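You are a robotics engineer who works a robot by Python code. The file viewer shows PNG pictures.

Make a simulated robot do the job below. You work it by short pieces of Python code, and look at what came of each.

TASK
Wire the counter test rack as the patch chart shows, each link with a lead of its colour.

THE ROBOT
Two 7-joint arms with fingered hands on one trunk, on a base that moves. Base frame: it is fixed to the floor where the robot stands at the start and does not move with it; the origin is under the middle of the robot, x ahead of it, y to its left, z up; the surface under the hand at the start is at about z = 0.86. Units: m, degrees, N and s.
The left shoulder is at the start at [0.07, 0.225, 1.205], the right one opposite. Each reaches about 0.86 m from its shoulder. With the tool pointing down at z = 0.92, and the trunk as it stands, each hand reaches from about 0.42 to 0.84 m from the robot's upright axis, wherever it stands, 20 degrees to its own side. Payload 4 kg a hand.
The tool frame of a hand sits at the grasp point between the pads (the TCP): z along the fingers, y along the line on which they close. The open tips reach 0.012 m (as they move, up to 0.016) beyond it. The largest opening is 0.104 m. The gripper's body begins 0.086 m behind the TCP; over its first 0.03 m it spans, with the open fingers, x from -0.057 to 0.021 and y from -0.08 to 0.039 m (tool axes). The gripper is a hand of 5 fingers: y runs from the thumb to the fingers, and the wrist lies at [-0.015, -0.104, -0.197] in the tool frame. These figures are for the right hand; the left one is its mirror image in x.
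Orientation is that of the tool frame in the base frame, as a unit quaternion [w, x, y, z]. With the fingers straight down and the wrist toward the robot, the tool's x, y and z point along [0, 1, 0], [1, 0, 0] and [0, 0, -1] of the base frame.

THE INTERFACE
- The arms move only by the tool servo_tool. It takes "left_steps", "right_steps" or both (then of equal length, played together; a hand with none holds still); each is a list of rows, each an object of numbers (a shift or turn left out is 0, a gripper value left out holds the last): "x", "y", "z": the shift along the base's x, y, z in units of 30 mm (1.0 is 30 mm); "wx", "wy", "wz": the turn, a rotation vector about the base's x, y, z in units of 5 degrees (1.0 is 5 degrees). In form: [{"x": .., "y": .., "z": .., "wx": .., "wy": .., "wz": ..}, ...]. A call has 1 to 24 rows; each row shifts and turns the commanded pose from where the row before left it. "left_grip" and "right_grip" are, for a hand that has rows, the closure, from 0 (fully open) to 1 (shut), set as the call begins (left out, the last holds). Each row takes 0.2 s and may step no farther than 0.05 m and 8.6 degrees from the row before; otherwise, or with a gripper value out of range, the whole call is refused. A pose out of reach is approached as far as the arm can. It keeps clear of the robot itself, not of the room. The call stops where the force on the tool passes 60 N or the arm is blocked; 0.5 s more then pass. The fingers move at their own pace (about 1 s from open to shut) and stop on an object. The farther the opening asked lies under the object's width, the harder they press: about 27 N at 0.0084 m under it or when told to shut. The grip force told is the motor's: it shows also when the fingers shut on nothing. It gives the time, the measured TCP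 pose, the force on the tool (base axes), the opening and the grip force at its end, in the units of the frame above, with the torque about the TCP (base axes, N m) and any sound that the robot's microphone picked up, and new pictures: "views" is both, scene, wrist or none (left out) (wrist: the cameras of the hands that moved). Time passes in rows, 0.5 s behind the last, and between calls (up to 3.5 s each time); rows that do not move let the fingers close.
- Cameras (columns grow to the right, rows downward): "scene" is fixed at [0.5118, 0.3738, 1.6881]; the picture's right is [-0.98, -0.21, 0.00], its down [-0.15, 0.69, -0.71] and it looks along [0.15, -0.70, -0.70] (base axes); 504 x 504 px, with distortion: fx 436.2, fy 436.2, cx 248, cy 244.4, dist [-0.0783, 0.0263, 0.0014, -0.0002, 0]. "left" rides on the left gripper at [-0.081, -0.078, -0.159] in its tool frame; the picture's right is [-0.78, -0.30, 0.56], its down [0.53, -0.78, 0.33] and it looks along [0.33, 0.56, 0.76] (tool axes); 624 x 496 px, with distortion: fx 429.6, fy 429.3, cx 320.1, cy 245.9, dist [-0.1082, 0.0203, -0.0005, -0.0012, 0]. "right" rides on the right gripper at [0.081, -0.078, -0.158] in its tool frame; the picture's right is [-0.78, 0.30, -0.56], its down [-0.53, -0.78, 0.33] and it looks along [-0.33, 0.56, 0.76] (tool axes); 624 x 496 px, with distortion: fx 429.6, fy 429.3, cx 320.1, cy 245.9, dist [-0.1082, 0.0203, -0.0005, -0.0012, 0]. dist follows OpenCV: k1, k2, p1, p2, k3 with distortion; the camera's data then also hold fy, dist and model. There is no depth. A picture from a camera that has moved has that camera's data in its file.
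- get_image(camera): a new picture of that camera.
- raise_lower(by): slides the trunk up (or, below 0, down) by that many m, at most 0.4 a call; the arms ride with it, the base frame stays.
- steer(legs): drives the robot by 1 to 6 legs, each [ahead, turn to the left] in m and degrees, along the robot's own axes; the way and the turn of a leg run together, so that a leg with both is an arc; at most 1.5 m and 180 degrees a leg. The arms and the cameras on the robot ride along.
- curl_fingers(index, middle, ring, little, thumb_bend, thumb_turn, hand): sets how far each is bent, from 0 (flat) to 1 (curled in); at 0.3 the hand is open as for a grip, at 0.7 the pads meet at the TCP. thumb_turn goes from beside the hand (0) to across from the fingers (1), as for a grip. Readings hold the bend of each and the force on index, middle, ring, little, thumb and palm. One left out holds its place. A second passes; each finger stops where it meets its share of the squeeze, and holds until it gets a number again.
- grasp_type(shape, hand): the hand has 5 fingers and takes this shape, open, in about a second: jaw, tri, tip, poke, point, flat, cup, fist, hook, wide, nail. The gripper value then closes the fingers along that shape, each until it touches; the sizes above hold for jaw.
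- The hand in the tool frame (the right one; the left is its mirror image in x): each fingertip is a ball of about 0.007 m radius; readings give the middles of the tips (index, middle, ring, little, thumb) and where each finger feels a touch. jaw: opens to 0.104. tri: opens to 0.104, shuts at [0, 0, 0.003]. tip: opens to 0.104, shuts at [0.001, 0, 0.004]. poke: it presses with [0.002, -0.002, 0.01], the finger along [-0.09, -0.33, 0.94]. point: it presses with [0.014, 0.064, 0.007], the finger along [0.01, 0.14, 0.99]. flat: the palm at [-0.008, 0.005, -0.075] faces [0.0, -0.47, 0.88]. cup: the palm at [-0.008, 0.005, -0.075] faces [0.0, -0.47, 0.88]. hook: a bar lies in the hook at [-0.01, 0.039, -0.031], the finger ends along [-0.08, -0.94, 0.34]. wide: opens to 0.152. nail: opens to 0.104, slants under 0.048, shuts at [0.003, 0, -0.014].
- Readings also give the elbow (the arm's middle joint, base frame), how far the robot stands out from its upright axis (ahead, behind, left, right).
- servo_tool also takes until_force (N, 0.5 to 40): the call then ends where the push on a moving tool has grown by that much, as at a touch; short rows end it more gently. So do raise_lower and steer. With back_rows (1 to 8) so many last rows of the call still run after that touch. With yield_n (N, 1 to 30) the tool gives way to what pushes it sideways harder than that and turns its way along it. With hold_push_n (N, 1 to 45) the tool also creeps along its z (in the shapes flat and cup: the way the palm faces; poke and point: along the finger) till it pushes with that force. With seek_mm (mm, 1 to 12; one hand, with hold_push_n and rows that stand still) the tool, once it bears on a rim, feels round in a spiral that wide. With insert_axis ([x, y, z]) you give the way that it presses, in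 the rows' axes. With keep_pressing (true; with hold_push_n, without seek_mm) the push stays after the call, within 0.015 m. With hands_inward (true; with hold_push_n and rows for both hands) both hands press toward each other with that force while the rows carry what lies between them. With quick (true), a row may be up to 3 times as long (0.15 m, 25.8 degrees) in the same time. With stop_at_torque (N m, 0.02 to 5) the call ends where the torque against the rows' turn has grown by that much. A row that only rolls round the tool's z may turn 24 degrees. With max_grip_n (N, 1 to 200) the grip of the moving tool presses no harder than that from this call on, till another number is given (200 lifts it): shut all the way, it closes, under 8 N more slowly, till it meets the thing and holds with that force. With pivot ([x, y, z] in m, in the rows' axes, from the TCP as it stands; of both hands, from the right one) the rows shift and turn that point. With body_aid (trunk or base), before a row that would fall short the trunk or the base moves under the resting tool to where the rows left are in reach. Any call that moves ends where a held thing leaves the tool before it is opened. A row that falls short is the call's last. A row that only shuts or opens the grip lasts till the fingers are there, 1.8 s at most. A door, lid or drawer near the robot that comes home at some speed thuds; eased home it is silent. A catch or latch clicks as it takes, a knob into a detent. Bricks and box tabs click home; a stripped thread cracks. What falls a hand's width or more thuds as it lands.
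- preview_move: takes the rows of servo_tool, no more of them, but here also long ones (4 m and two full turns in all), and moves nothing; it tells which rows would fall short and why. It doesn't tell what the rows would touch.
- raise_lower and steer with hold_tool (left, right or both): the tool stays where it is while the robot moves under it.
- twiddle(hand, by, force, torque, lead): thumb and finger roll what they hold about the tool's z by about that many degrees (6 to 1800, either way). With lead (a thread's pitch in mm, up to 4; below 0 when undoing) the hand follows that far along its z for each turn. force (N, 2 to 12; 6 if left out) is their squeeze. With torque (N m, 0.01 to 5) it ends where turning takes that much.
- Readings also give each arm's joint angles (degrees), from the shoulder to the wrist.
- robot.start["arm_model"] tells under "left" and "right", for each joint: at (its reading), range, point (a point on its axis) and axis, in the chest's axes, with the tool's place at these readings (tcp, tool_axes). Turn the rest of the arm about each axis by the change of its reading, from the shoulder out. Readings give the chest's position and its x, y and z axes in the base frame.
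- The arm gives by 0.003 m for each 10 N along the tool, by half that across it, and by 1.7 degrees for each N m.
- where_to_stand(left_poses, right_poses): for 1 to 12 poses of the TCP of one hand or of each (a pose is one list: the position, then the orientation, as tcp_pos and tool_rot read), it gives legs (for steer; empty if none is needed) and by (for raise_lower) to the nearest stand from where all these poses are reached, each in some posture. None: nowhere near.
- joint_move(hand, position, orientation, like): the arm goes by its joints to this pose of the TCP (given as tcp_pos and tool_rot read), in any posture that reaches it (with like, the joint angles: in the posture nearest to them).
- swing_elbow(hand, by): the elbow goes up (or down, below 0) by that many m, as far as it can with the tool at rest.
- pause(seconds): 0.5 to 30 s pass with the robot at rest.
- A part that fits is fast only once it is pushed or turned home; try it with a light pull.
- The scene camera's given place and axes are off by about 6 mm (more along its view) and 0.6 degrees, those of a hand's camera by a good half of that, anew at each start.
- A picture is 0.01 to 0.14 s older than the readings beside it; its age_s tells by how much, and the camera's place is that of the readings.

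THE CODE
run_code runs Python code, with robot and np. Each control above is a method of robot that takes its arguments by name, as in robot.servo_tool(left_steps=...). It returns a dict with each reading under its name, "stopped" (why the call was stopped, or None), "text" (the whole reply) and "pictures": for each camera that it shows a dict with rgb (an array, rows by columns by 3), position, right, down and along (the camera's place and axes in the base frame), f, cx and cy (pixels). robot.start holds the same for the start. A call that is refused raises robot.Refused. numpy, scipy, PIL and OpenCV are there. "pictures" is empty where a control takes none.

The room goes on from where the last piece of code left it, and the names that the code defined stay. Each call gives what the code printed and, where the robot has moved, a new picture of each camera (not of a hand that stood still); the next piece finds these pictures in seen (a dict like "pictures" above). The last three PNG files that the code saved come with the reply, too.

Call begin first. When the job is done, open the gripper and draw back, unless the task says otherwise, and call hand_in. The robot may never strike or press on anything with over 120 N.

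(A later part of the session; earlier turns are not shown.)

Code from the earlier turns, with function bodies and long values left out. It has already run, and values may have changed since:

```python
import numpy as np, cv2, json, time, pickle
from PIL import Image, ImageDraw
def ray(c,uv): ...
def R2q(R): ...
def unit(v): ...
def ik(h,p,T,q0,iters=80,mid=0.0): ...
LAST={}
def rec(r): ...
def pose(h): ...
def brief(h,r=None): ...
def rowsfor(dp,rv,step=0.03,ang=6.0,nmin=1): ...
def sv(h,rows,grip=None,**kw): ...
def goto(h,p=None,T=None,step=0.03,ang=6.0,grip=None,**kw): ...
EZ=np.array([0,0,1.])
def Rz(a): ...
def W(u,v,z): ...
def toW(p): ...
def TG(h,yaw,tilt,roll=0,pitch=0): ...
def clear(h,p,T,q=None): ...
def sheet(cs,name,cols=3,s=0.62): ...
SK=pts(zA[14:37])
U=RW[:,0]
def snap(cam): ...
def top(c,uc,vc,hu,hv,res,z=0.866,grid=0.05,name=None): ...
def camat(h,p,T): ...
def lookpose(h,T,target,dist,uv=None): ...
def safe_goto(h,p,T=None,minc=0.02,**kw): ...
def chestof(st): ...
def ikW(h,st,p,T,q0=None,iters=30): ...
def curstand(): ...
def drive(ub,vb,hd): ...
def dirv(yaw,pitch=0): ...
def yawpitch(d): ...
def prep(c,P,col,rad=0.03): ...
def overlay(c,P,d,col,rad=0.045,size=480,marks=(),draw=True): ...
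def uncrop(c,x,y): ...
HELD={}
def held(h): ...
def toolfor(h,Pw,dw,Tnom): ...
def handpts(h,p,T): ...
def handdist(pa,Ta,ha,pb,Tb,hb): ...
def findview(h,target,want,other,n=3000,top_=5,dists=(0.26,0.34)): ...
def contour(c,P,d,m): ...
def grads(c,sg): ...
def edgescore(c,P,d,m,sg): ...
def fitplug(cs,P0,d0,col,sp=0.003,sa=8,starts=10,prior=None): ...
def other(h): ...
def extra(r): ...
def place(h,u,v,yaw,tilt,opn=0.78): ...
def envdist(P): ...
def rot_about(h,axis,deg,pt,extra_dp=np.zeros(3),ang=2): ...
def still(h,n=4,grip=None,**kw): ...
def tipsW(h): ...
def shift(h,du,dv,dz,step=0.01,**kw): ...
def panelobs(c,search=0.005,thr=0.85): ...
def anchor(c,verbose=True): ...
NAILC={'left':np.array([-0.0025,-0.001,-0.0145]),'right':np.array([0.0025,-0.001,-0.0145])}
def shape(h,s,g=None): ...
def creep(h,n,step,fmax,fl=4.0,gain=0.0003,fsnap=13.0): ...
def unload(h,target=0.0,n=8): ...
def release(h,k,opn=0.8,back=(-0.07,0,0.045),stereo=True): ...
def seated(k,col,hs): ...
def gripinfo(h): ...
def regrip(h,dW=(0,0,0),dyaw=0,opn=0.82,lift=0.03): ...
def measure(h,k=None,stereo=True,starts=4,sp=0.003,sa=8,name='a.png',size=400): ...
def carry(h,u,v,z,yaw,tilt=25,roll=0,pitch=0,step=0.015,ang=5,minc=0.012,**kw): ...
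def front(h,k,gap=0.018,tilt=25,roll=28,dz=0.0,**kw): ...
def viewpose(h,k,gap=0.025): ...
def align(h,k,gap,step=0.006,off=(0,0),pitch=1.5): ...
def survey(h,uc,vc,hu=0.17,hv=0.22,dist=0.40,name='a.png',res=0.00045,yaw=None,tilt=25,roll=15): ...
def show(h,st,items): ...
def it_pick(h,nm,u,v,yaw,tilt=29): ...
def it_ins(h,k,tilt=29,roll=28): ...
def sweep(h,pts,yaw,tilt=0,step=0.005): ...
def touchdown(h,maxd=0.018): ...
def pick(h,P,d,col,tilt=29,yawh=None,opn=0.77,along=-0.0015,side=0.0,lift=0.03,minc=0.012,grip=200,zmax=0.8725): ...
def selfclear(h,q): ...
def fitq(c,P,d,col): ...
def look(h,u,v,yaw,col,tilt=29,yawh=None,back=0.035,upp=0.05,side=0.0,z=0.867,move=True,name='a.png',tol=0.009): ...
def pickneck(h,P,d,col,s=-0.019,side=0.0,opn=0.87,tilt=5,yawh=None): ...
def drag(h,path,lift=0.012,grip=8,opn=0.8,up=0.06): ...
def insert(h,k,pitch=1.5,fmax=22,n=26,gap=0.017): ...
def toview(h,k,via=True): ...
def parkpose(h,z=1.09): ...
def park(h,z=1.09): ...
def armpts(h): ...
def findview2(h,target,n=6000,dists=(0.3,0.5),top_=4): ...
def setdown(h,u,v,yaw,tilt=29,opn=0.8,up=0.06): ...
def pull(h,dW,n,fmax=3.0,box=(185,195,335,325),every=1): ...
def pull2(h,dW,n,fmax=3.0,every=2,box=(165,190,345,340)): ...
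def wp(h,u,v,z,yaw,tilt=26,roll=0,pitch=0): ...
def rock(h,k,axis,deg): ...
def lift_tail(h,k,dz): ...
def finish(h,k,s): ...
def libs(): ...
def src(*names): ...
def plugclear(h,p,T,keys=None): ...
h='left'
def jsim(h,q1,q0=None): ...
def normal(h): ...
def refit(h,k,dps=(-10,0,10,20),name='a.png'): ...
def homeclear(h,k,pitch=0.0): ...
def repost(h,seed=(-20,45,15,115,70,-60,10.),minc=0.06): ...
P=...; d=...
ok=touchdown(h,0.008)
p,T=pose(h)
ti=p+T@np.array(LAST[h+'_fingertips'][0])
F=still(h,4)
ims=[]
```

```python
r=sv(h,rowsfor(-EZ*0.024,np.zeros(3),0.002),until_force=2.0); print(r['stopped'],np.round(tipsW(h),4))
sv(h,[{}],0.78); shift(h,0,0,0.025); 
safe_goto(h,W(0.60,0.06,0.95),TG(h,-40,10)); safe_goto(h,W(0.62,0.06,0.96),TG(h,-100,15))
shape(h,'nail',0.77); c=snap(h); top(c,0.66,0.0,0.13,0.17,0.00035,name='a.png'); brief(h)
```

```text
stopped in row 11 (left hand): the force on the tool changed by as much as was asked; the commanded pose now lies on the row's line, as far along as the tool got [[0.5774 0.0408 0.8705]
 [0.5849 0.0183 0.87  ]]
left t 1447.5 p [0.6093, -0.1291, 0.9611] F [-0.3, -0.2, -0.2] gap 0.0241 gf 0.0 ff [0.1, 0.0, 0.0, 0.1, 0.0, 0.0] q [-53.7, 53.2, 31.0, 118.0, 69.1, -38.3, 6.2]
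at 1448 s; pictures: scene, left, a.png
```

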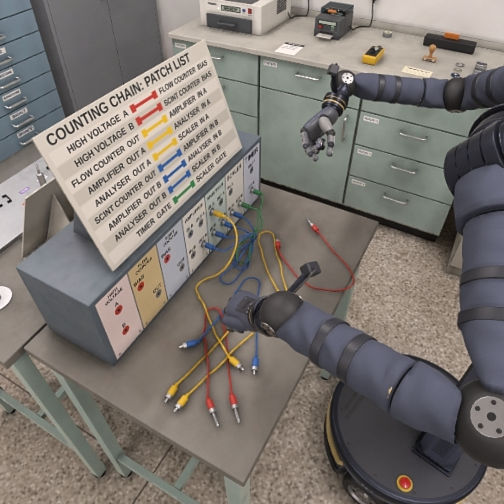

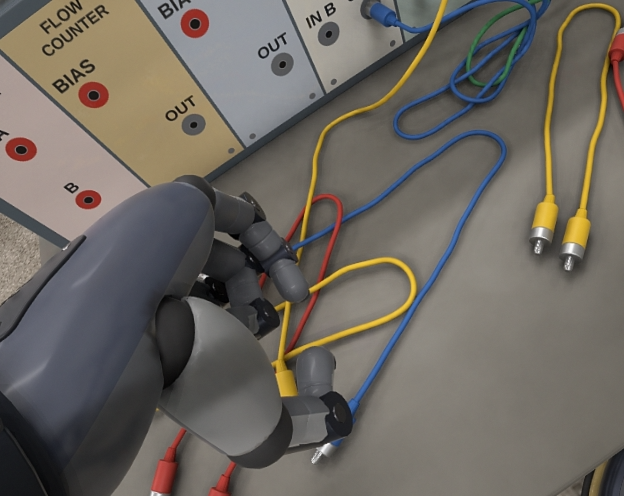

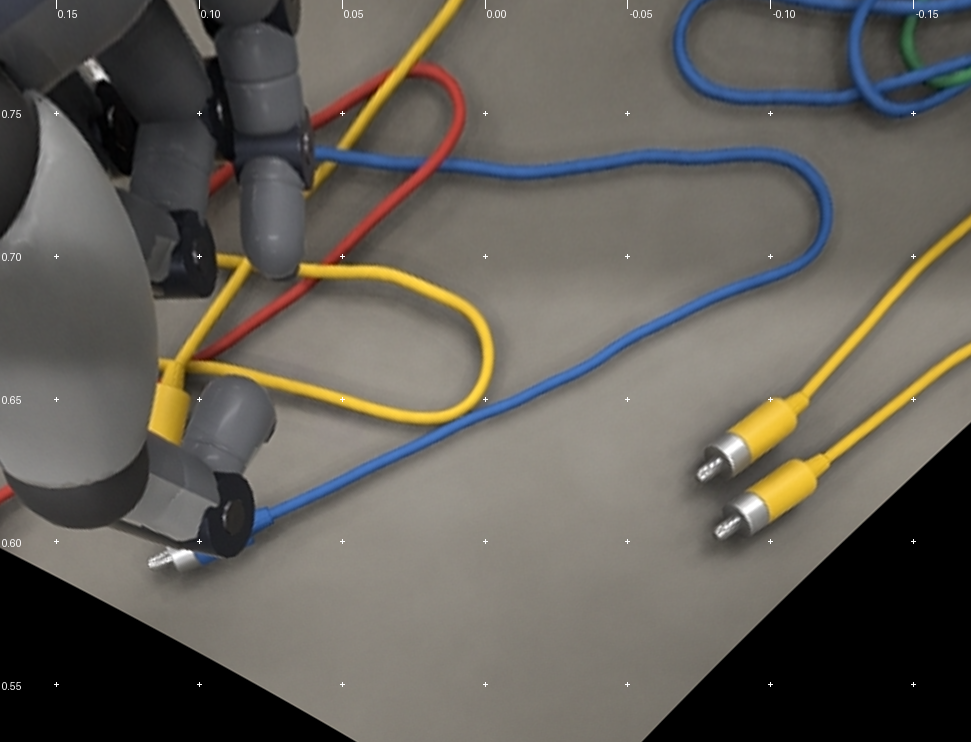

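```python
cc=camat('left',np.zeros(3),np.eye(3))
def onx(uv,x):
    o,d=ray(cc,uv); return o+d*((x-o[0])/d[0])
for nm,uv,x in [('dist',(292,292),-0.003),('DIP',(280,266),-0.004),('mid',(264,246),-0.005),('PIP',(247,226),-0.006),('prox',(225,207),-0.007),('MCP',(197,192),-0.009),('th tip',(313,350),0),('th IP',(315,393),0),('th prox',(295,415),0),('th MCP',(255,440),0)]:
    print(nm,np.round(onx(uv,x)*1000,1))
def inspose(h,k,tilt,roll,gap=0):
    T=TG(h,0,tilt,roll); return SK[k]-U*(0.018+gap)-T@NAILC[h],T
for st in [(0.19,-0.10,3,1.353),(0.2,0.05,0,1.353),(0.2,0.18,10,1.353),(0.2,0.18,-10,1.353),(0.2,0.1,-10,1.353)]:
    s=str(st)
    for k_ in ('AINB','SOUT','AINA'):
        for tl,rl in ((31,0),(31,10),(20,0),(20,10)):
            s+=' %s%d/%d:%d'%(k_,tl,rl,ikW('right',st,*inspose('right',k_,tl,rl))[0])
    print(s)
for tl in (31,25,20,17):
    for rl in (0,10,28): print(tl,rl,np.round(clear('right',*inspose('right','AINB',tl,rl)),3))
```

```text
dist [ -3.    8.9 -24.3]
DIP [ -4.   19.8 -29.2]
mid [ -5.   25.9 -38.4]
PIP [ -6.   31.3 -48. ]
prox [ -7.   34.1 -60.5]
MCP [ -9.   30.8 -76.7]
th tip [  0.  -14.8 -16.9]
th IP [  0.  -33.4 -25. ]
th prox [  0.  -42.1 -40.8]
th MCP [  0.  -49.9 -62.7]
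(0.19, -0.1, 3, 1.353) AINB31/0:-1 AINB31/10:6 AINB20/0:-1 AINB20/10:2 SOUT31/0:-1 SOUT31/10:-1 SOUT20/0:-1 SOUT20/10:-1 AINA31/0:5 AINA31/10:11 AINA20/0:-1 AINA20/10:9
(0.2, 0.05, 0, 1.353) AINB31/0:22 AINB31/10:25 AINB20/0:19 AINB20/10:22 SOUT31/0:16 SOUT31/10:20 SOUT20/0:14 SOUT20/10:19 AINA31/0:15 AINA31/10:16 AINA20/0:9 AINA20/10:12
(0.2, 0.18, 10, 1.353) AINB31/0:26 AINB31/10:28 AINB20/0:18 AINB20/10:22 SOUT31/0:24 SOUT31/10:25 SOUT20/0:16 SOUT20/10:19 AINA31/0:15 AINA31/10:18 AINA20/0:9 AINA20/10:14
(0.2, 0.18, -10, 1.353) AINB31/0:27 AINB31/10:30 AINB20/0:24 AINB20/10:28 SOUT31/0:21 SOUT31/10:25 SOUT20/0:18 SOUT20/10:22 AINA31/0:24 AINA31/10:25 AINA20/0:18 AINA20/10:21
(0.2, 0.1, -10, 1.353) AINB31/0:17 AINB31/10:21 AINB20/0:13 AINB20/10:18 SOUT31/0:10 SOUT31/10:15 SOUT20/0:4 SOUT20/10:12 AINA31/0:19 AINA31/10:22 AINA20/0:16 AINA20/10:19
31 0 [0.059 0.021 0.03 ]
31 10 [0.057 0.026 0.034]
31 28 [0.051 0.026 0.037]
25 0 [0.064 0.012 0.013]
25 10 [0.06  0.022 0.017]
25 28 [0.053 0.022 0.019]
20 0 [ 0.066  0.01  -0.002]
20 10 [0.062 0.017 0.002]
20 28 [0.054 0.017 0.005]
17 0 [ 0.066  0.008 -0.011]
17 10 [ 0.063  0.014 -0.007]
17 28 [ 0.055  0.014 -0.004]
at 1448 s; pictures: none, as the robot has not moved
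```

```python
def view2(h,k,a,ds,uv,gap=0.025):
    T=TG(h,*a); return lookpose(h,T,SK[k]-U*gap,ds,uv),T
for st in [(0.2,0.18,10,1.353),(0.2,0.18,0,1.353),(0.2,0.12,5,1.353),(0.2,0.08,10,1.353)]:
    s=str(st)
    for k_ in ('AINB','SOUT','AINA','AOUTA','FOUT','HVB'):
        s+=' %s:%d/%d/v%d'%(k_,ikW('right',st,*inspose('right',k_,31,6))[0],ikW('right',st,*inspose('right',k_,20,6))[0],ikW('left',st,*viewpose('left',k_))[0])
    print(s)
    show('right',st,[it_pick('right','b1n',0.60,0.092,115),it_pick('right','y2l',0.64,0.106,165),it_pick('right','b1f',0.753,0.117,65),it_pick('right','y1',0.68,0.23,85),it_pick('right','r1',0.6,0.19,128)])
for a,ds in (((-119,65,22),0.335),((-119,65,22),0.38),((-110,70,22),0.36)):
    pv,Tv=view2('left','AINB',a,ds,(357,110)); print(a,ds,np.round(toW(pv),3),[round(handdist(pv,Tv,'left',*inspose('right','AINB',tl,6,0.028),'right'),3) for tl in (31,20)],np.round(clear('left',pv,Tv),3))
```

```text
(0.2, 0.18, 10, 1.353) AINB:27/20/v18 SOUT:25/18/v24 AINA:16/12/v22 AOUTA:20/15/v16 FOUT:22/15/v33 HVB:19/17/v37
right (0.2, 0.18, 10, 1.353)  b1n:36 y2l:55 b1f:49 y1:46 r1:43
(0.2, 0.18, 0, 1.353) AINB:31/24/v34 SOUT:29/22/v39 AINA:20/14/v37 AOUTA:22/17/v31 FOUT:24/21/v49 HVB:5/2/v42
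right (0.2, 0.18, 0, 1.353)  b1n:42 y2l:51 b1f:47 y1:42 r1:49
(0.2, 0.12, 5, 1.353) AINB:26/19/v33 SOUT:25/18/v38 AINA:15/9/v37 AOUTA:17/12/v32 FOUT:21/18/v45 HVB:-1/-1/v34
right (0.2, 0.12, 5, 1.353)  b1n:40 y2l:52 b1f:44 y1:37 r1:50
(0.2, 0.08, 10, 1.353) AINB:23/15/v30 SOUT:22/15/v34 AINA:12/6/v34 AOUTA:13/8/v29 FOUT:19/17/v39 HVB:-1/-1/v17
right (0.2, 0.08, 10, 1.353)  b1n:38 y2l:54 b1f:44 y1:36 r1:49
(-119, 65, 22) 0.335 [0.733 0.082 0.972] [0.059, 0.068] [0.081 0.048 0.085]
(-119, 65, 22) 0.38 [0.723 0.116 1.   ] [0.064, 0.076] [0.108 0.057 0.088]
(-110, 70, 22) 0.36 [0.699 0.082 0.98 ] [0.055, 0.072] [0.084 0.095 0.129]
at 1448 s; pictures: none, as the robot has not moved
```

```python
open('lib27.py','a').write('''
def inspose(h,k,tilt,roll,gap=0):
    T=TG(h,0,tilt,roll); return SK[k]-U*(0.018+gap)-T@NAILC[h],T
def jto(h,p,T,seed=(30,45,-35,120,35,-85,70.),minc=0.06):
    o,C=chestof(curstand());q,e,m=ik(h,C.T@(p-o),C.T@T,np.array(seed,float),iters=50);js=jsim(h,q);print('to',np.round(q),round(e,4),round(m),js)
    if e<2e-3 and js[0].min()>minc and q[1]<75 and q[5]<-20:
        r=rec(robot.joint_move(hand=h,position=p.tolist(),orientation=R2q(T),like=q.tolist())); extra(r); brief(h); return True
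    return False
''')
exec(open('lib27.py').read())
safe_goto('left',W(0.63,0.08,1.03),TG('left',-85,20)); brief('left')
a=jto('left',*parkpose('left'))
park('right'); brief('right')
```

```text
left t 1448.7 p [0.6253, -0.1107, 1.0295] F [0.0, 0.7, 0.1] gap 0.0239 gf 0.0 ff [0.0, 0.0, 0.1, 0.0, 0.0, 0.0] q [-49.5, 44.3, 44.5, 124.4, 66.5, -53.8, 20.3]  
to [ 22.  53. -30. 133.  34. -80.  74.] 0.0001 11 (array([0.177, 0.132, 0.146]), array([ 0.63, -0.18,  1.03]), array([0.71, 0.08, 1.09]))
left t 1451.5 p [0.6231, -0.3829, 1.0899] F [0.3, -0.1, -0.1] gap 0.0239 gf 0.1 ff [0.1, 0.0, 0.0, 0.1, 0.0, 0.0] q [21.8, 52.4, -29.2, 133.1, 33.8, -80.7, 73.4]  
right t 1454.8 p [0.4273, -0.7336, 1.0914] F [-0.5, 0.4, 0.0] gap 0.0192 gf 0.0 ff [0.1, 0.1, 0.0, 0.0, 0.0, 0.1] q [44.4, 64.4, -57.3, 133.4, 36.2, -71.1, 88.6]
at 1455 s; pictures: scene, right, left
```

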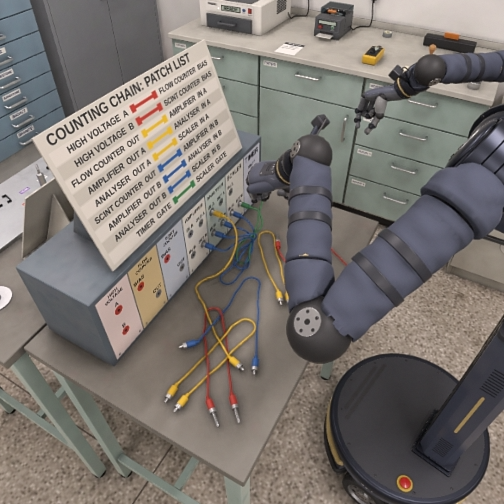

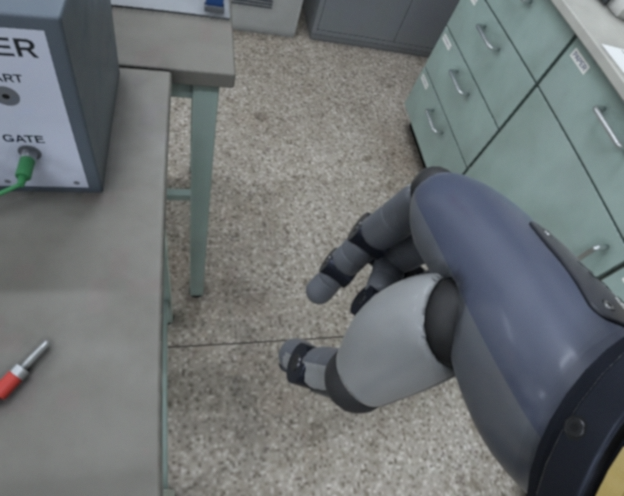

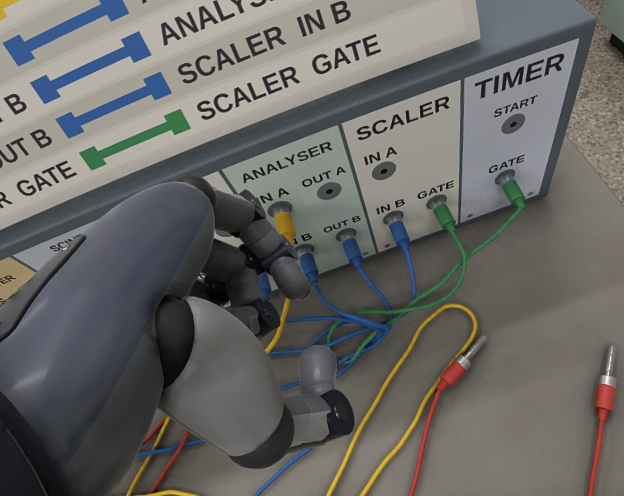

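```python
print(LAST['left_elbow'] if 'left_elbow' in LAST else [k_ for k_ in LAST if 'elbow' in k_])
drive(0.2,0.18,3)
h='right'; c=anchor(snap('right')); 
shape(h,'nail',0.77)
c=survey(h,0.67,0.06,hu=0.16,hv=0.22,dist=0.36,res=0.0004); anchor(c); brief(h)
```

```text
[0.4901, 0.0118, 1.1681]
drive [[0.0, -77.216], [-0.46, 0.0], [0.0, 92.041]] None [0.198 0.176 3.255 1.354]
right anch 26 med 0.07 shift [-0.4  0.6 -0.2]
cam [ 0.5956 -0.0547  1.2072]
right anch 10 med 0.03 shift [ 0.5  0.2 -0.6]
right t 1469.8 p [0.5842, -0.2431, 1.0058] F [0.4, 1.0, 1.5] gap 0.0253 gf 0.0 ff [0.1, 0.0, 0.0, 0.0, 0.1, 0.1] q [37.5, 77.9, -63.3, 121.4, 62.7, -43.2, 61.6]
at 1470 s; pictures: scene, right, left, a.png
```

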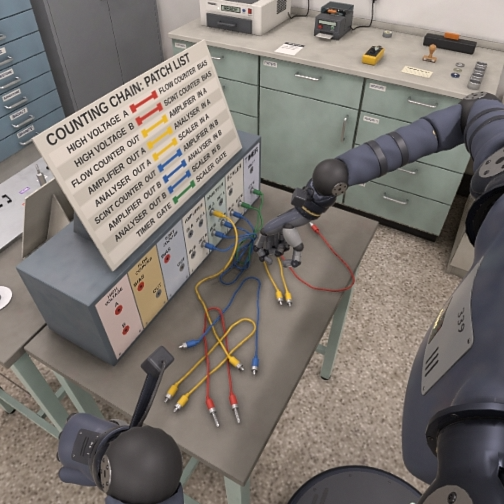

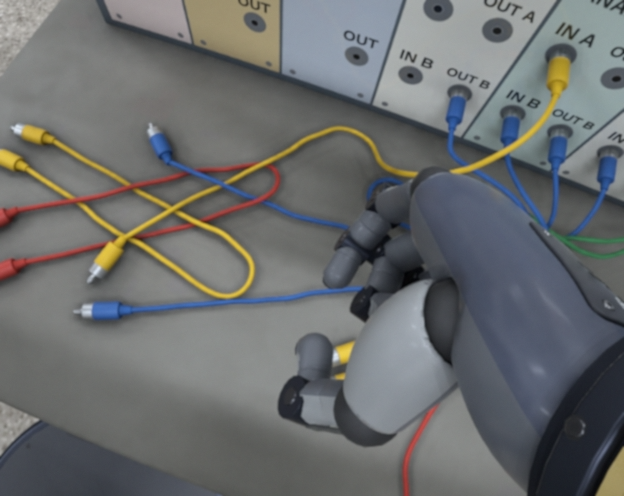

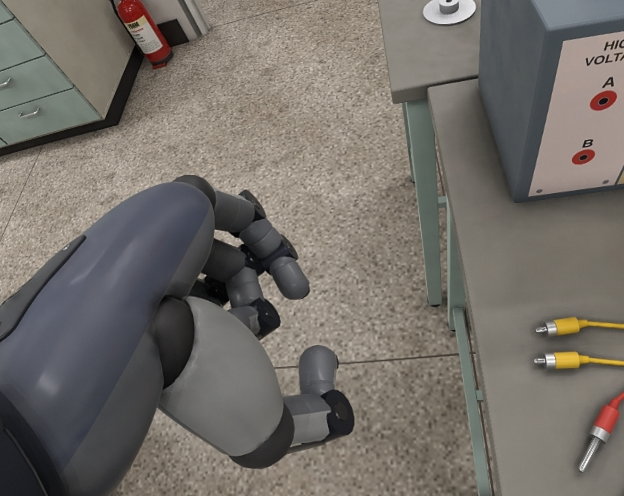

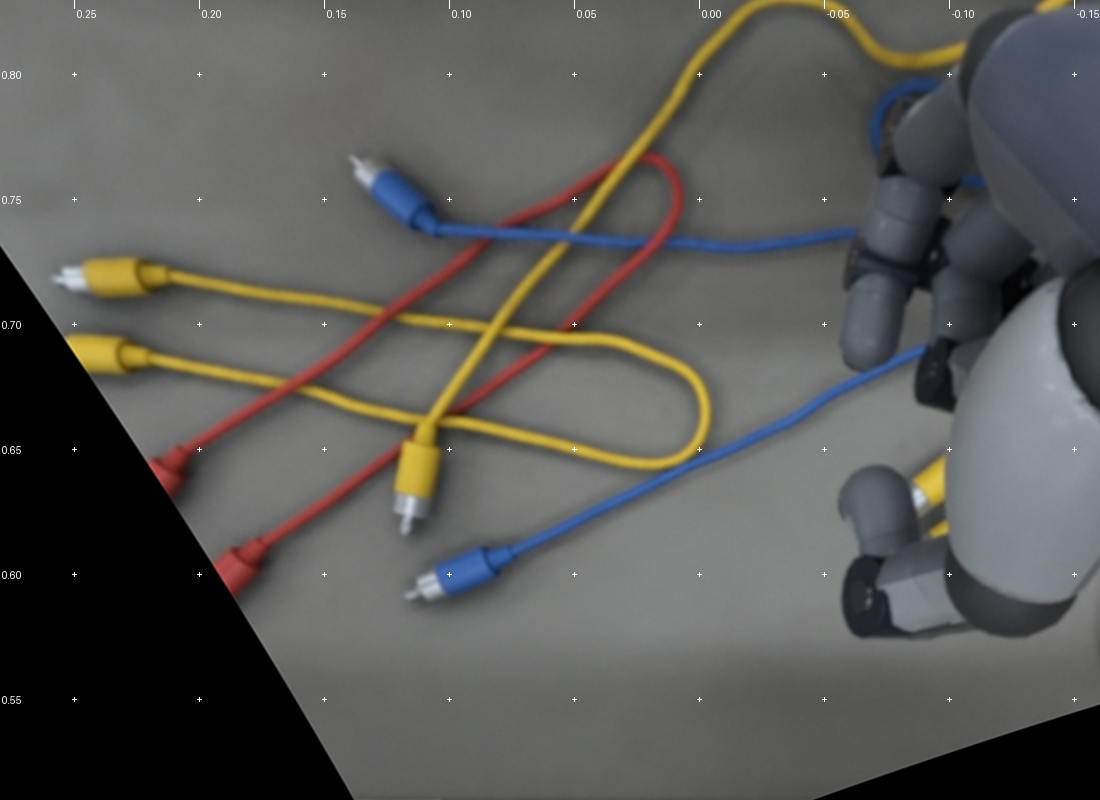

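```python
P,d,c,im=look(h,0.601,0.093,112,'blue',tilt=31,name=None); brief(h)
ok=pick(h,P,d,'blue',tilt=31,along=-0.003,opn=0.79,side=0.001); print(ok)
```

```text
plug [0.6021 0.0924 0.867 ] 113.0 cover 0.93 selfclear 0.106
right t 1471.9 p [0.6045, -0.1213, 0.9043] F [0.4, -0.1, -0.5] gap 0.0253 gf 0.1 ff [0.0, 0.0, 0.0, 0.0, 0.0, 0.1] q [29.0, 58.4, -71.5, 109.3, 47.4, -21.4, 46.5]  
touch True tips z [0.8682 0.8686] ff [0.7, 0.6, 0.1, 0.0, 0.0, 0.0] Fz 1.45
right t 1482.0 p [0.6023, -0.0882, 0.8839] F [-0.1, 0.1, 0.2] gap 0.0073 gf 12.5 ff [10.8, 0.1, 0.0, 0.1, 10.9, 0.0] q [25.8, 52.9, -70.2, 108.0, 40.2, -24.4, 50.3]  
contacts below tip centres mm [0.5 1. ] gap 0.0073 N 10.8
fit [177, 128] moved [-1.7 -2.8 -0.3] yaw/pitch [115.4  -2.1] loc [  3.2  -3.7 -12.6]
True
at 1482 s; pictures: scene, right, a.png
```

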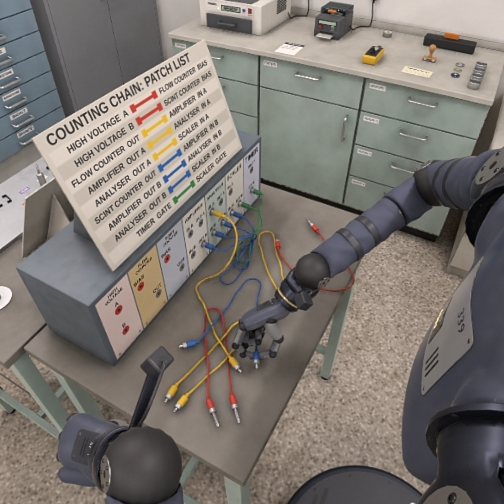

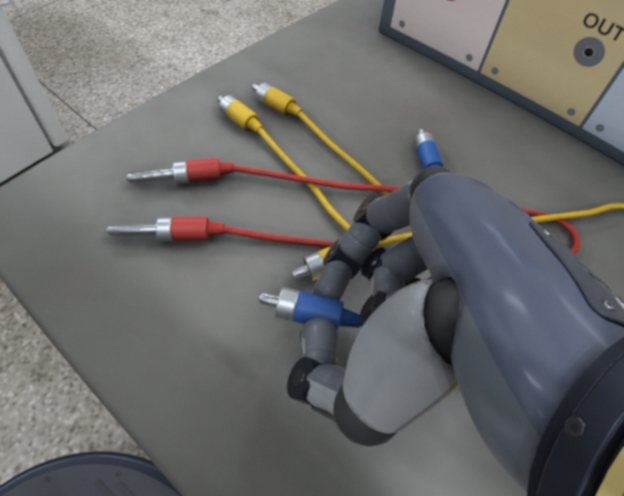

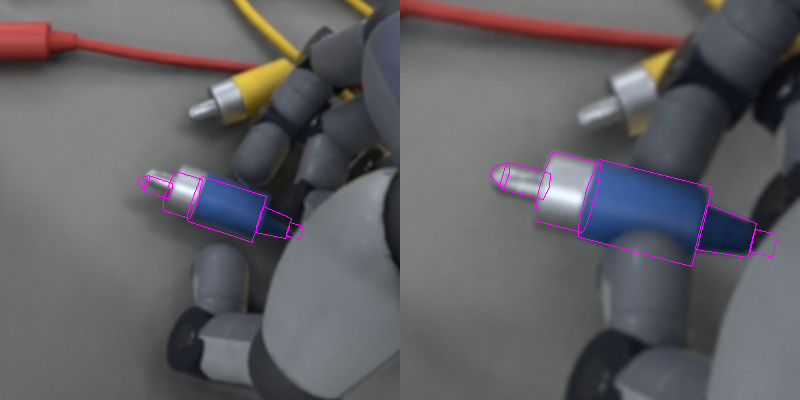

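```python
r=sv(h,[{}]*5,1.0,max_grip_n=200); brief(h); print(r['text'][:1500]); gripinfo(h)
```

```text
right t 1483.1 p [0.6022, -0.0884, 0.8836] F [-0.9, 0.0, 0.1] gap 0.0073 gf 12.5 ff [10.9, 0.0, 0.1, 0.1, 10.8, 0.0] q [25.8, 52.9, -70.3, 107.9, 40.2, -24.3, 50.2]  
time_s: 1483.1
left_tcp_pos: [0.7454, 0.1871, 1.0901]
left_tool_rot: [0.122, 0.693, 0.7, -0.122]
left_force: [-0.4, -0.3, 0.3]
left_mean force: [0.13, 0.02, 0.13]
left_torque: [0.0, -0.02, 0.02]
left_finger_gap: 0.0239
left_finger_force: 0.0
left_shape: nail
left_bend: [0.71, 0.93, 0.95, 0.96, 0.5, 1.0]
left_finger forces: [0.0, 0.1, 0.0, 0.0, 0.0, 0.0]
left_fingertips: [[-0.0034, 0.0201, -0.0129], [0.0091, -0.0037, -0.0473], [0.0247, -0.0072, -0.0551], [0.0366, -0.0085, -0.0606], [-0.0023, -0.0203, -0.0155]]
left_joint angles: [22.3, 53.1, -30.0, 133.0, 34.0, -80.0, 73.6]
left_elbow: [0.5178, 0.5353, 1.169]
right_tcp_pos: [0.6022, -0.0884, 0.8836]
right_tool_rot: [-0.203, 0.648, 0.713, 0.174]
right_force: [-0.9, 0.0, 0.1]
right_mean force: [0.1, -0.3, 0.02]
right_torque: [0.01, 0.0, -0.02]
right_finger_gap: 0.0073
right_finger_force: 12.5
right_shape: nail
right_bend: [0.75, 1.0, 1.0, 1.0, 0.5, 1.0]
right_finger forces: [10.9, 0.0, 0.1, 0.1, 10.8, 0.0]
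right_fingertips: [[0.0038, 0.0099, -0.0138], [-0.0092, -0.0017, -0.0589], [-0.0246, -0.0039, -0.0656], [-0.0373, -0.0051, -0.0719], [0.0023, -0.0132, -0.0147]]
right_touch: [[0.0036, 0.0061, -0.0126], -, -, -, [0.0026, -0.0082, -0.0131]]
right_joint angles: [25.8, 52.9, -70.3, 107.9, 40.2, -24.3, 50.2]
right_elbow: [0.2887, -0.3986, 1.1658]
right joints allow a turn about the tool's z of: [150.0, -10.0]
trunk travel left (down, up): [-0.85, 0.09]
robot x, y, heading: [0.241, 0.1073, -14.1]
stands out: [0.529, 0.27, 0.561, 0.5
contacts below tip centres mm [1.1 1.2] gap 0.0073 N 10.9
at 1483 s; pictures: scene
```

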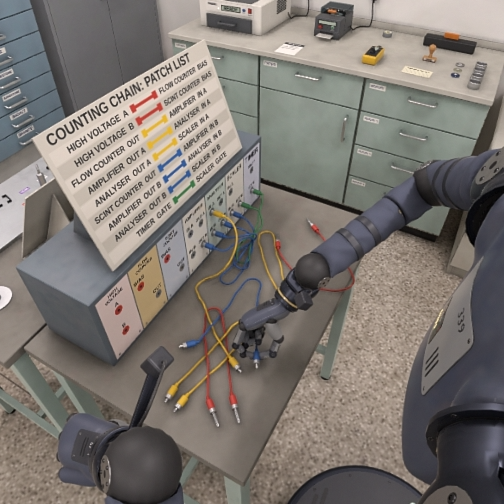

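```python
regrip(h,dW=(-0.012,-0.035,0),dyaw=0,opn=0.80)
```

```text
tips z [0.8679 0.8699] [0.0, 0.0, 0.0, 0.0, 0.0, 0.1]
right t 1494.5 p [0.5792, -0.1191, 0.8849] F [-0.6, 0.3, 0.6] gap 0.0078 gf 12.3 ff [10.6, 0.1, 0.0, 0.0, 10.6, 0.1] q [25.2, 59.0, -71.6, 109.5, 44.1, -19.7, 47.1]  
contacts below tip centres mm [1.6 1.5] gap 0.0078 N 10.6
fit [174, 174] moved [-1.7  0.6 -0.3] yaw/pitch [117.1  -1.6] loc [  3.4  -2.3 -12.6]
at 1495 s; pictures: scene, right, a.png
```

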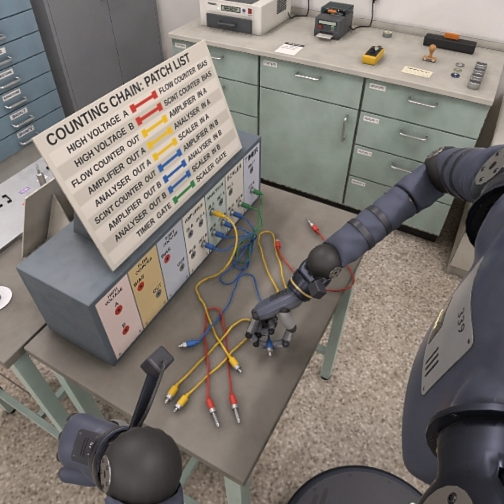

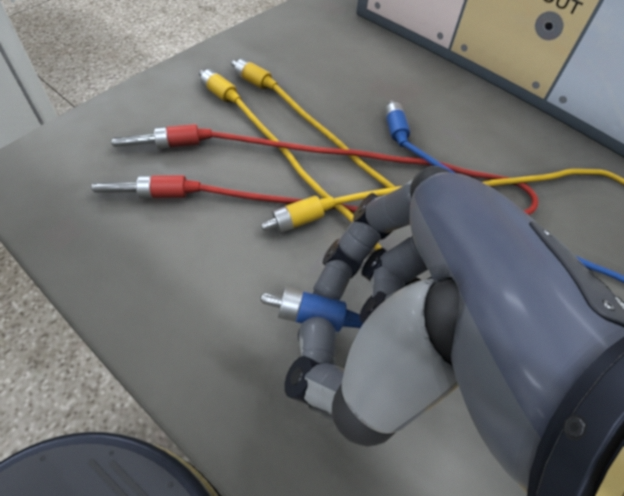

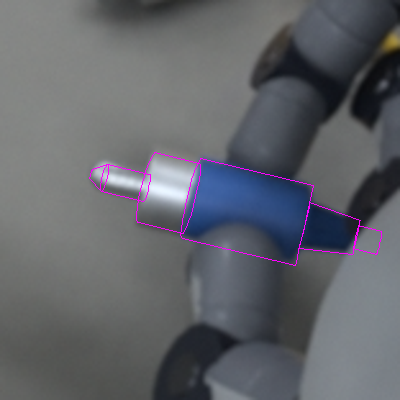

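```python
open('lib27.py','a').write('''
def regrip2(h,dW=(0,0,0),dyaw=0,opn=0.80,push=5.0,lift=0.03,level=True):
    p,T=pose(h); s=1 if h=='right' else -1
    if np.any(dW) or dyaw: goto(h,p+W(*dW),Rz(dyaw)@T,step=0.008,ang=4)
    z=held(h)[0][2]
    if z>0.879: shift(h,0,0,0.877-z,0.006)
    r=sv(h,rowsfor(-EZ*0.02,np.zeros(3),0.002),until_force=1.5)
    sv(h,[{}],opn); shift(h,0,0,0.001); sv(h,[{}])
    if level:
        p,T=pose(h); tp=p+np.array(LAST[h+'_fingertips'])[[0,4]]@T.T; e=tp[0]-tp[1]
        ax=unit(np.cross(e,EZ)); a=-np.degrees(np.arcsin(e[2]/np.linalg.norm(e))); print('level by',round(a,1))
        rot_about(h,ax,a,tp.mean(0))
    r=sv(h,rowsfor(-EZ*0.012,np.zeros(3),0.002),until_force=2.0)
    for i in range(4):
        F=still(h,3)
        if F[2]>push-0.7: break
        shift(h,0,0,-min(0.001,(push-F[2])*0.0003))
    print('tips z',tipsW(h)[:,2],LAST[h+'_finger forces'],np.round(F,1))
    r=sv(h,[{}]*5,1.0,max_grip_n=200); print('closed',np.round(toW(r[h+'_mean force']),1),r[h+'_finger_force'],tipsW(h)[:,2])
    r=sv(h,rowsfor(EZ*0.01,np.zeros(3),0.003)+rowsfor(EZ*(lift-0.01),np.zeros(3),0.008)+[{}]); brief(h)
    HELD[h]['P']=NAILC[h]+[0,0,0.001]
    gripinfo(h); measure(h,stereo=False,sa=10,starts=4)
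''')
exec(open('lib27.py').read())
regrip2(h)
```

```text
level by 1.6
tips z [0.8691 0.8695] [0.1, 0.3, 0.1, 0.1, 3.4, 0.0] [-0.7 -0.4  4.6]
closed [0.2 0.4 3.4] 27.1 [0.8687 0.868 ]
right t 1512.5 p [0.5788, -0.1194, 0.8816] F [-1.0, 0.3, 0.3] gap 0.0071 gf 12.2 ff [11.3, 0.0, 0.0, 0.0, 11.2, 0.0] q [22.3, 58.7, -69.1, 109.3, 41.8, -18.7, 47.3]  
contacts below tip centres mm [ 2.  -0.2] gap 0.0071 N 11.3
fit [192, 174] moved [-0.4  0.1 -0.1] yaw/pitch [120.9   5.2] loc [  2.7  -1.3 -13.3]
at 1513 s; pictures: scene, a.png
```

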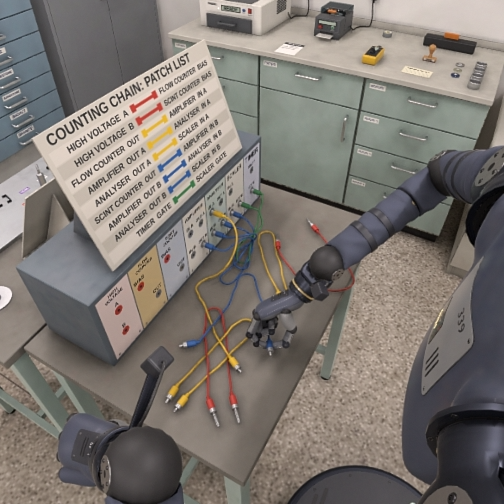

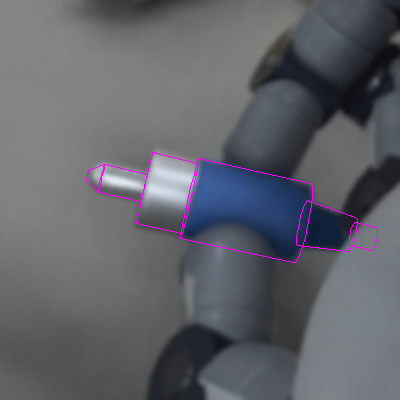

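```python
open('lib27.py','a').write('''
def retilt(h,deg):
    p,T=pose(h); s=1 if h=='right' else -1
    return rot_about(h,T[:,1]*s,deg,p+T@NAILC[h])
def tiltof(h):
    T=pose(h)[1]; return np.degrees(np.arcsin(abs(T[2,0])))
''')
exec(open('lib27.py').read())
t0=tiltof(h); retilt(h,-4.5); print(t0,tiltof(h))
if tiltof(h)<t0: regrip2(h,push=5.5)
```

```text
30.754819560864487 26.21375768602312
level by 2.7
tips z [0.8687 0.8675] [0.1, 0.0, 0.0, 0.0, 5.1, 0.0] [-1.1 -0.8  5.1]
closed [-0.4 -0.5  3.3] 26.9 [0.8697 0.8705]
right t 1528.1 p [0.5799, -0.1218, 0.8835] F [-1.1, 0.4, -0.2] gap 0.0067 gf 12.0 ff [10.3, 0.0, 0.0, 0.0, 10.5, 0.1] q [16.1, 57.5, -62.5, 111.6, 31.3, -22.4, 50.6]  
contacts below tip centres mm [0.6 0.6] gap 0.0067 N 10.3
fit [169, 169] moved [-3.1  3.1 -0.4] yaw/pitch [118.5   2.9] loc [  6.   -2.7 -11.4]
at 1528 s; pictures: scene, right, a.png
```

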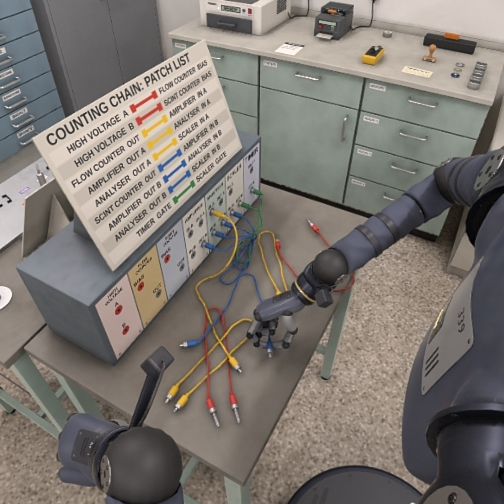

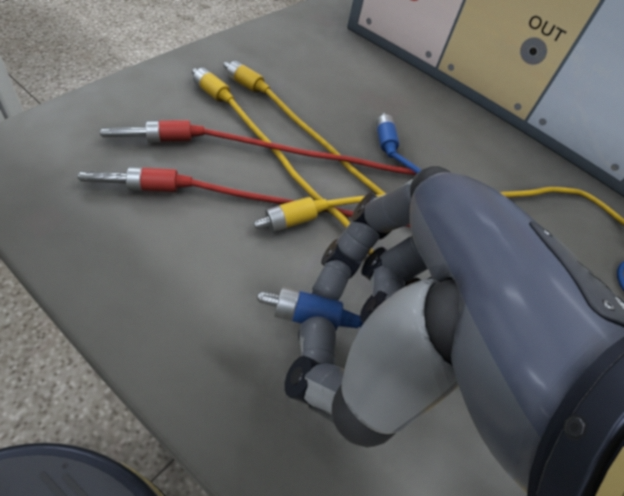

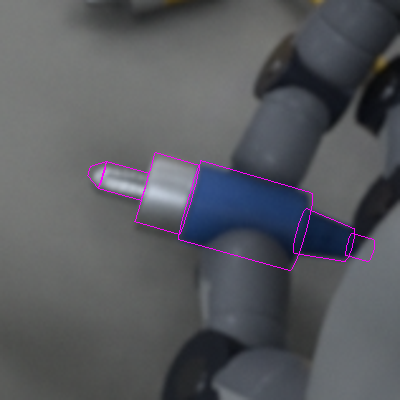

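```python
def st_(tag):
    r=LAST; t=np.array(r[h+'_fingertips']); print(tag,'gap',r[h+'_finger_gap'],'gf',r[h+'_finger_force'],'ff',r[h+'_finger forces'][0],r[h+'_finger forces'][4],'tips',t[0],t[4],'touch',r[h+'_touch'][0],r[h+'_touch'][4],'z',np.round(tipsW(h)[:,2],4),'Fz',r[h+'_force'][2])
retilt(h,4.5); rot_about(h,dirv(116),2.5,held(h)[0])
shift(h,0,0,0.877-held(h)[0][2],0.006)
r=sv(h,rowsfor(-EZ*0.02,np.zeros(3),0.002),until_force=1.5)
sv(h,[{}],0.80); shift(h,0,0,0.001); shift(h,*toW(dirv(118)*0.002))
r=sv(h,rowsfor(-EZ*0.012,np.zeros(3),0.002),until_force=2.5); still(h,3); st_('open')
r=sv(h,[{}]*8,1.0,max_grip_n=5,hold_push_n=3); st_('soft')
r=sv(h,rowsfor(EZ*0.016,np.zeros(3),0.008)+[{}]*2); st_('lift')
for g in (10,15,20,200):
    r=sv(h,[{}]*4,1.0,max_grip_n=g); st_(g)
gripinfo(h)
```

```text
open gap 0.0221 gf 0.0 ff 0.0 2.0 tips [ 0.003  0.019 -0.014] [ 0.0033 -0.0176 -0.015 ] touch None [-0.0019, -0.021, -0.007] z [0.8678 0.8683] Fz 2.5
soft gap 0.0088 gf 4.8 ff 4.7 6.0 tips [ 0.0039  0.0114 -0.0131] [ 0.0038 -0.0139 -0.0146] touch [0.0029, 0.0056, -0.0127] [0.0032, -0.0088, -0.0132] z [0.8666 0.8675] Fz 3.2
lift gap 0.0081 gf 2.9 ff 3.8 3.9 tips [ 0.0039  0.0114 -0.0131] [ 0.0038 -0.0139 -0.0146] touch [0.0025, 0.0056, -0.0134] [0.0025, -0.008, -0.0115] z [0.881  0.8819] Fz -0.2
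10 gap 0.0081 gf 3.8 ff 4.2 4.4 tips [ 0.0039  0.0114 -0.0131] [ 0.0038 -0.0139 -0.0146] touch [0.0029, 0.0057, -0.0133] [0.0039, -0.0081, -0.0131] z [0.8808 0.8817] Fz -0.9
15 gap 0.008 gf 6.7 ff 6.6 6.6 tips [ 0.0031  0.01   -0.0131] [ 0.0026 -0.0129 -0.0151] touch [0.0028, 0.0055, -0.0132] [0.0043, -0.0084, -0.0131] z [0.8804 0.8815] Fz -0.2
20 gap 0.0077 gf 9.3 ff 7.8 8.0 tips [ 0.0027  0.0096 -0.0137] [ 0.0032 -0.0139 -0.0148] touch [0.0031, 0.0047, -0.0131] [0.002, -0.0084, -0.0136] z [0.8807 0.8816] Fz -0.7
200 gap 0.0072 gf 11.9 ff 11.1 11.2 tips [ 0.0041  0.0094 -0.0139] [ 0.0028 -0.0131 -0.0157] touch [0.0033, 0.0057, -0.0131] [0.0035, -0.0079, -0.0126] z [0.8816 0.8821] Fz 0.4
contacts below tip centres mm [1.  2.6] gap 0.0072 N 11.1
at 1545 s; pictures: scene, right
```

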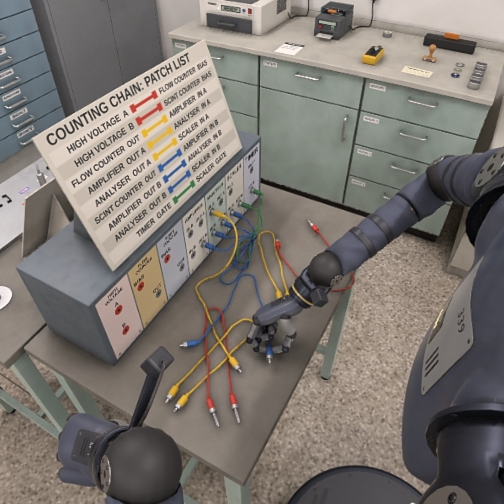

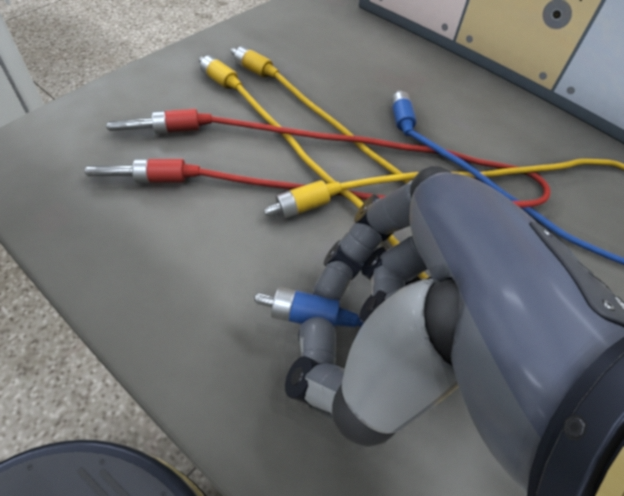

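```python
k='AINB'
HELD[h]['P']=NAILC[h]+TG(h,0,31).T@U*0.004+[0,0,0.001]; HELD[h]['d']=TG(h,0,31).T@U
ims=measure(h,stereo=False,name='b.png')
HELD[h]['d']=TG(h,0,31).T@U
carry(h,0.62,0.04,0.925,100,31); brief(h)
carry(h,0.68,-0.02,0.935,55,31,3); brief(h)
carry(h,0.74,-0.06,0.935,5,31,6); brief(h)
carry(h,0.77,-0.068,0.93,0,31,6); brief(h)
c=snap(h)
```

```text
fit [166, 166] moved [-0.8  0.5 -0.2] yaw/pitch [116.2  -2. ] loc [  6.5  -1.6 -10.9]
right t 1546.5 p [0.6041, -0.1479, 0.9142] F [0.8, 0.5, -0.1] gap 0.0072 gf 12.4 ff [11.0, 0.0, 0.0, 0.0, 11.2, 0.0] q [12.7, 58.7, -53.3, 114.0, 31.4, -27.4, 62.3]  
right t 1549.0 p [0.6432, -0.2236, 0.9218] F [-0.1, 0.5, -0.1] gap 0.0065 gf 12.3 ff [10.9, 0.0, 0.0, 0.0, 10.9, 0.0] q [-2.5, 42.2, -29.3, 116.8, 2.2, -58.3, 97.7]  
right t 1551.6 p [0.6895, -0.2777, 0.9215] F [-0.5, 0.5, -0.2] gap 0.0064 gf 12.8 ff [10.7, 0.1, 0.0, 0.1, 10.9, 0.0] q [8.2, 16.9, -23.8, 102.6, -21.8, -91.0, 122.0]  
right t 1552.7 p [0.7141, -0.2958, 0.9171] F [0.1, 0.0, -0.4] gap 0.0064 gf 12.0 ff [10.8, 0.0, 0.0, 0.0, 10.9, 0.1] q [13.2, 14.2, -22.1, 94.8, -22.5, -90.9, 123.7]
at 1553 s; pictures: scene, right, b.png
```

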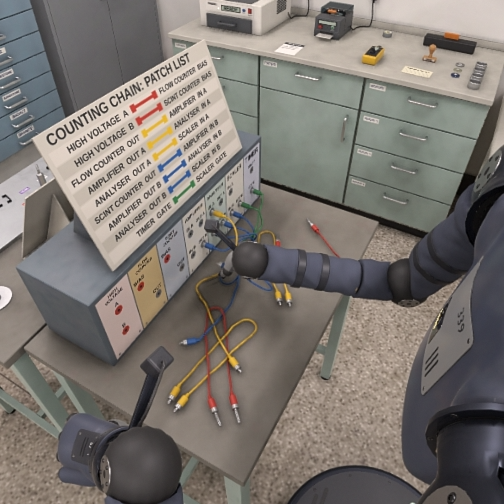

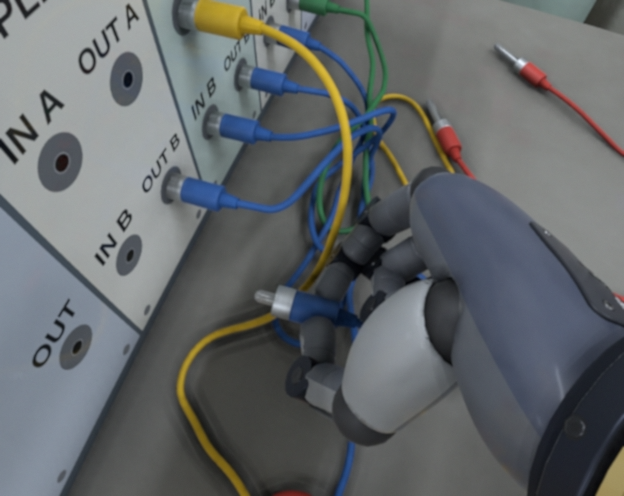

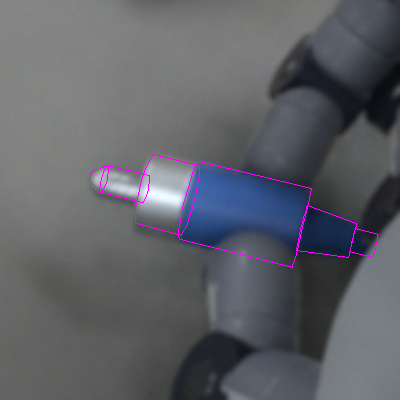

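```python
front(h,k,tilt=31,roll=6,step=0.008)
shape('left','tip',0.8)
toview('left',k); brief('left')
ims=measure(h,k,name=None); ims=refit(h,k); print(homeclear(h,k,0))
```

```text
clear when home [0.0602 0.0321 0.0398] q [20.2, 11.7, -21.6, 83.8, -22.3, -86.5, 123.2] F [ 0.5128  0.3702 -0.3   ] gap 0.0069
view [0.7325 0.0819 0.9721] hands apart 0.061
left t 1562.6 p [0.722, -0.1428, 0.9721] F [-0.7, -0.2, -0.4] gap 0.0179 gf 0.0 ff [0.0, 0.1, 0.0, 0.0, 0.1, 0.1] q [40.3, 1.3, -40.3, 53.9, 80.4, -63.4, 18.3]  
right anch 9 med 0.04 shift [-0.1  0.3  0.1]
left anch 12 med 0.07 shift [ 0.2  0.6 -0.1]
fit [387, 387] moved [-0.8 -1.2 -1.4] yaw/pitch [2.3 0.8] loc [  5.2  -0.3 -10.2] TIP-socket [-20.4   1.3   0.5]
 try -10 388 [2.3 0.8] [-20.4   1.3   0.5]
 try 0 388 [2.3 0.8] [-20.4   1.3   0.5]
 try 10 400 [6.8 9.4] [-20.1   2.9   3.5]
 try 20 400 [6.7 9.5] [-20.1   2.8   3.5]
best [6.8 9.4] loc [ 5.4  0.4 -8.9] TIP-socket [-20.1   2.9   3.5]
(array([0.0672, 0.0189, 0.003 ]), (0.0018, 'AOUTB'))
at 1563 s; pictures: scene, right, left, a.png
```

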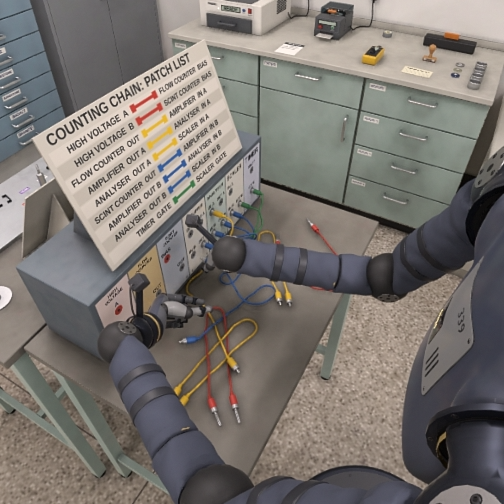

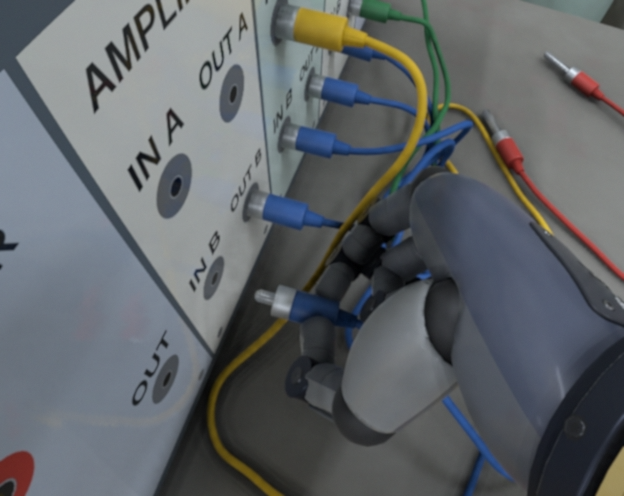

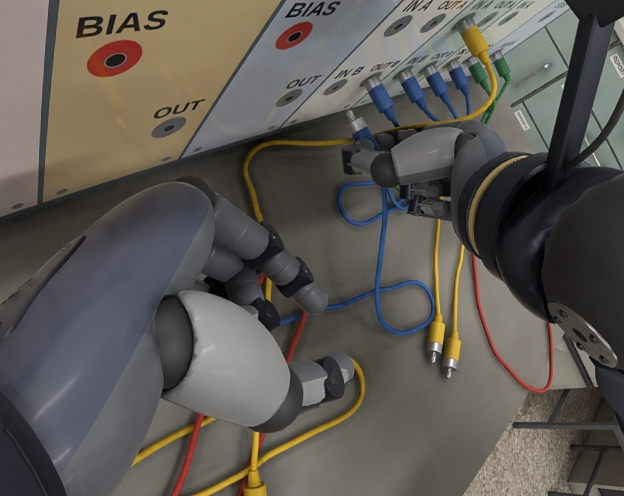

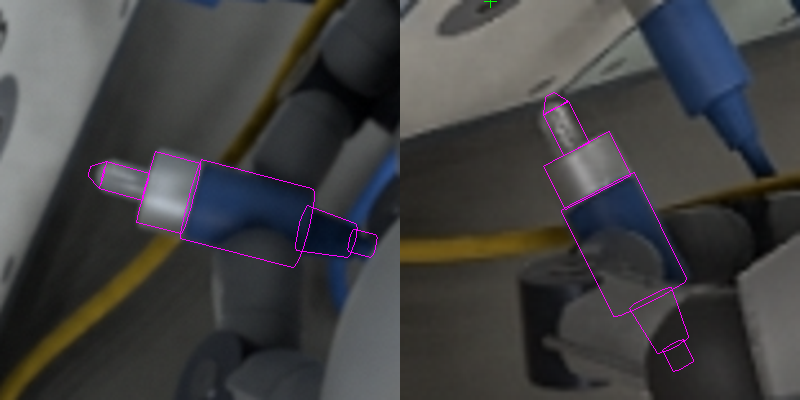

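```python
align(h,k,0.016,pitch=1.0); ims=measure(h,k,name=None); ims=refit(h,k,dps=(-8,0,8)); print(homeclear(h,k,1.0),np.round(still(h),1))
```

```text
clear when home [0.0663 0.0198 0.006 ]
right anch 5 med 0.04 shift [-0.1  0.4 -0.1]
left anch 10 med 0.08 shift [0.1 0.6 0.2]
fit [342, 342] moved [-0.5  0.8  1.4] yaw/pitch [-1.2 -0.1] loc [  5.3  -0.5 -10.4] TIP-socket [-14.5  -1.1  -0.9]
 try -8 344 [-4.3 -8.1] [-15.3  -1.8  -2.7]
 try 0 342 [-1.2 -0.1] [-14.4  -1.1  -0.9]
 try 8 343 [-1.1 -0.1] [-14.5  -1.   -0.8]
best [-4.3 -8.1] loc [  5.5  -1.4 -12.4] TIP-socket [-15.3  -1.8  -2.7]
(array([0.0575, 0.0282, 0.0353]), (-0.0041, 'AOUTB')) [ 0.   0.2 -0.4]
at 1565 s; pictures: scene, right, a.png
```

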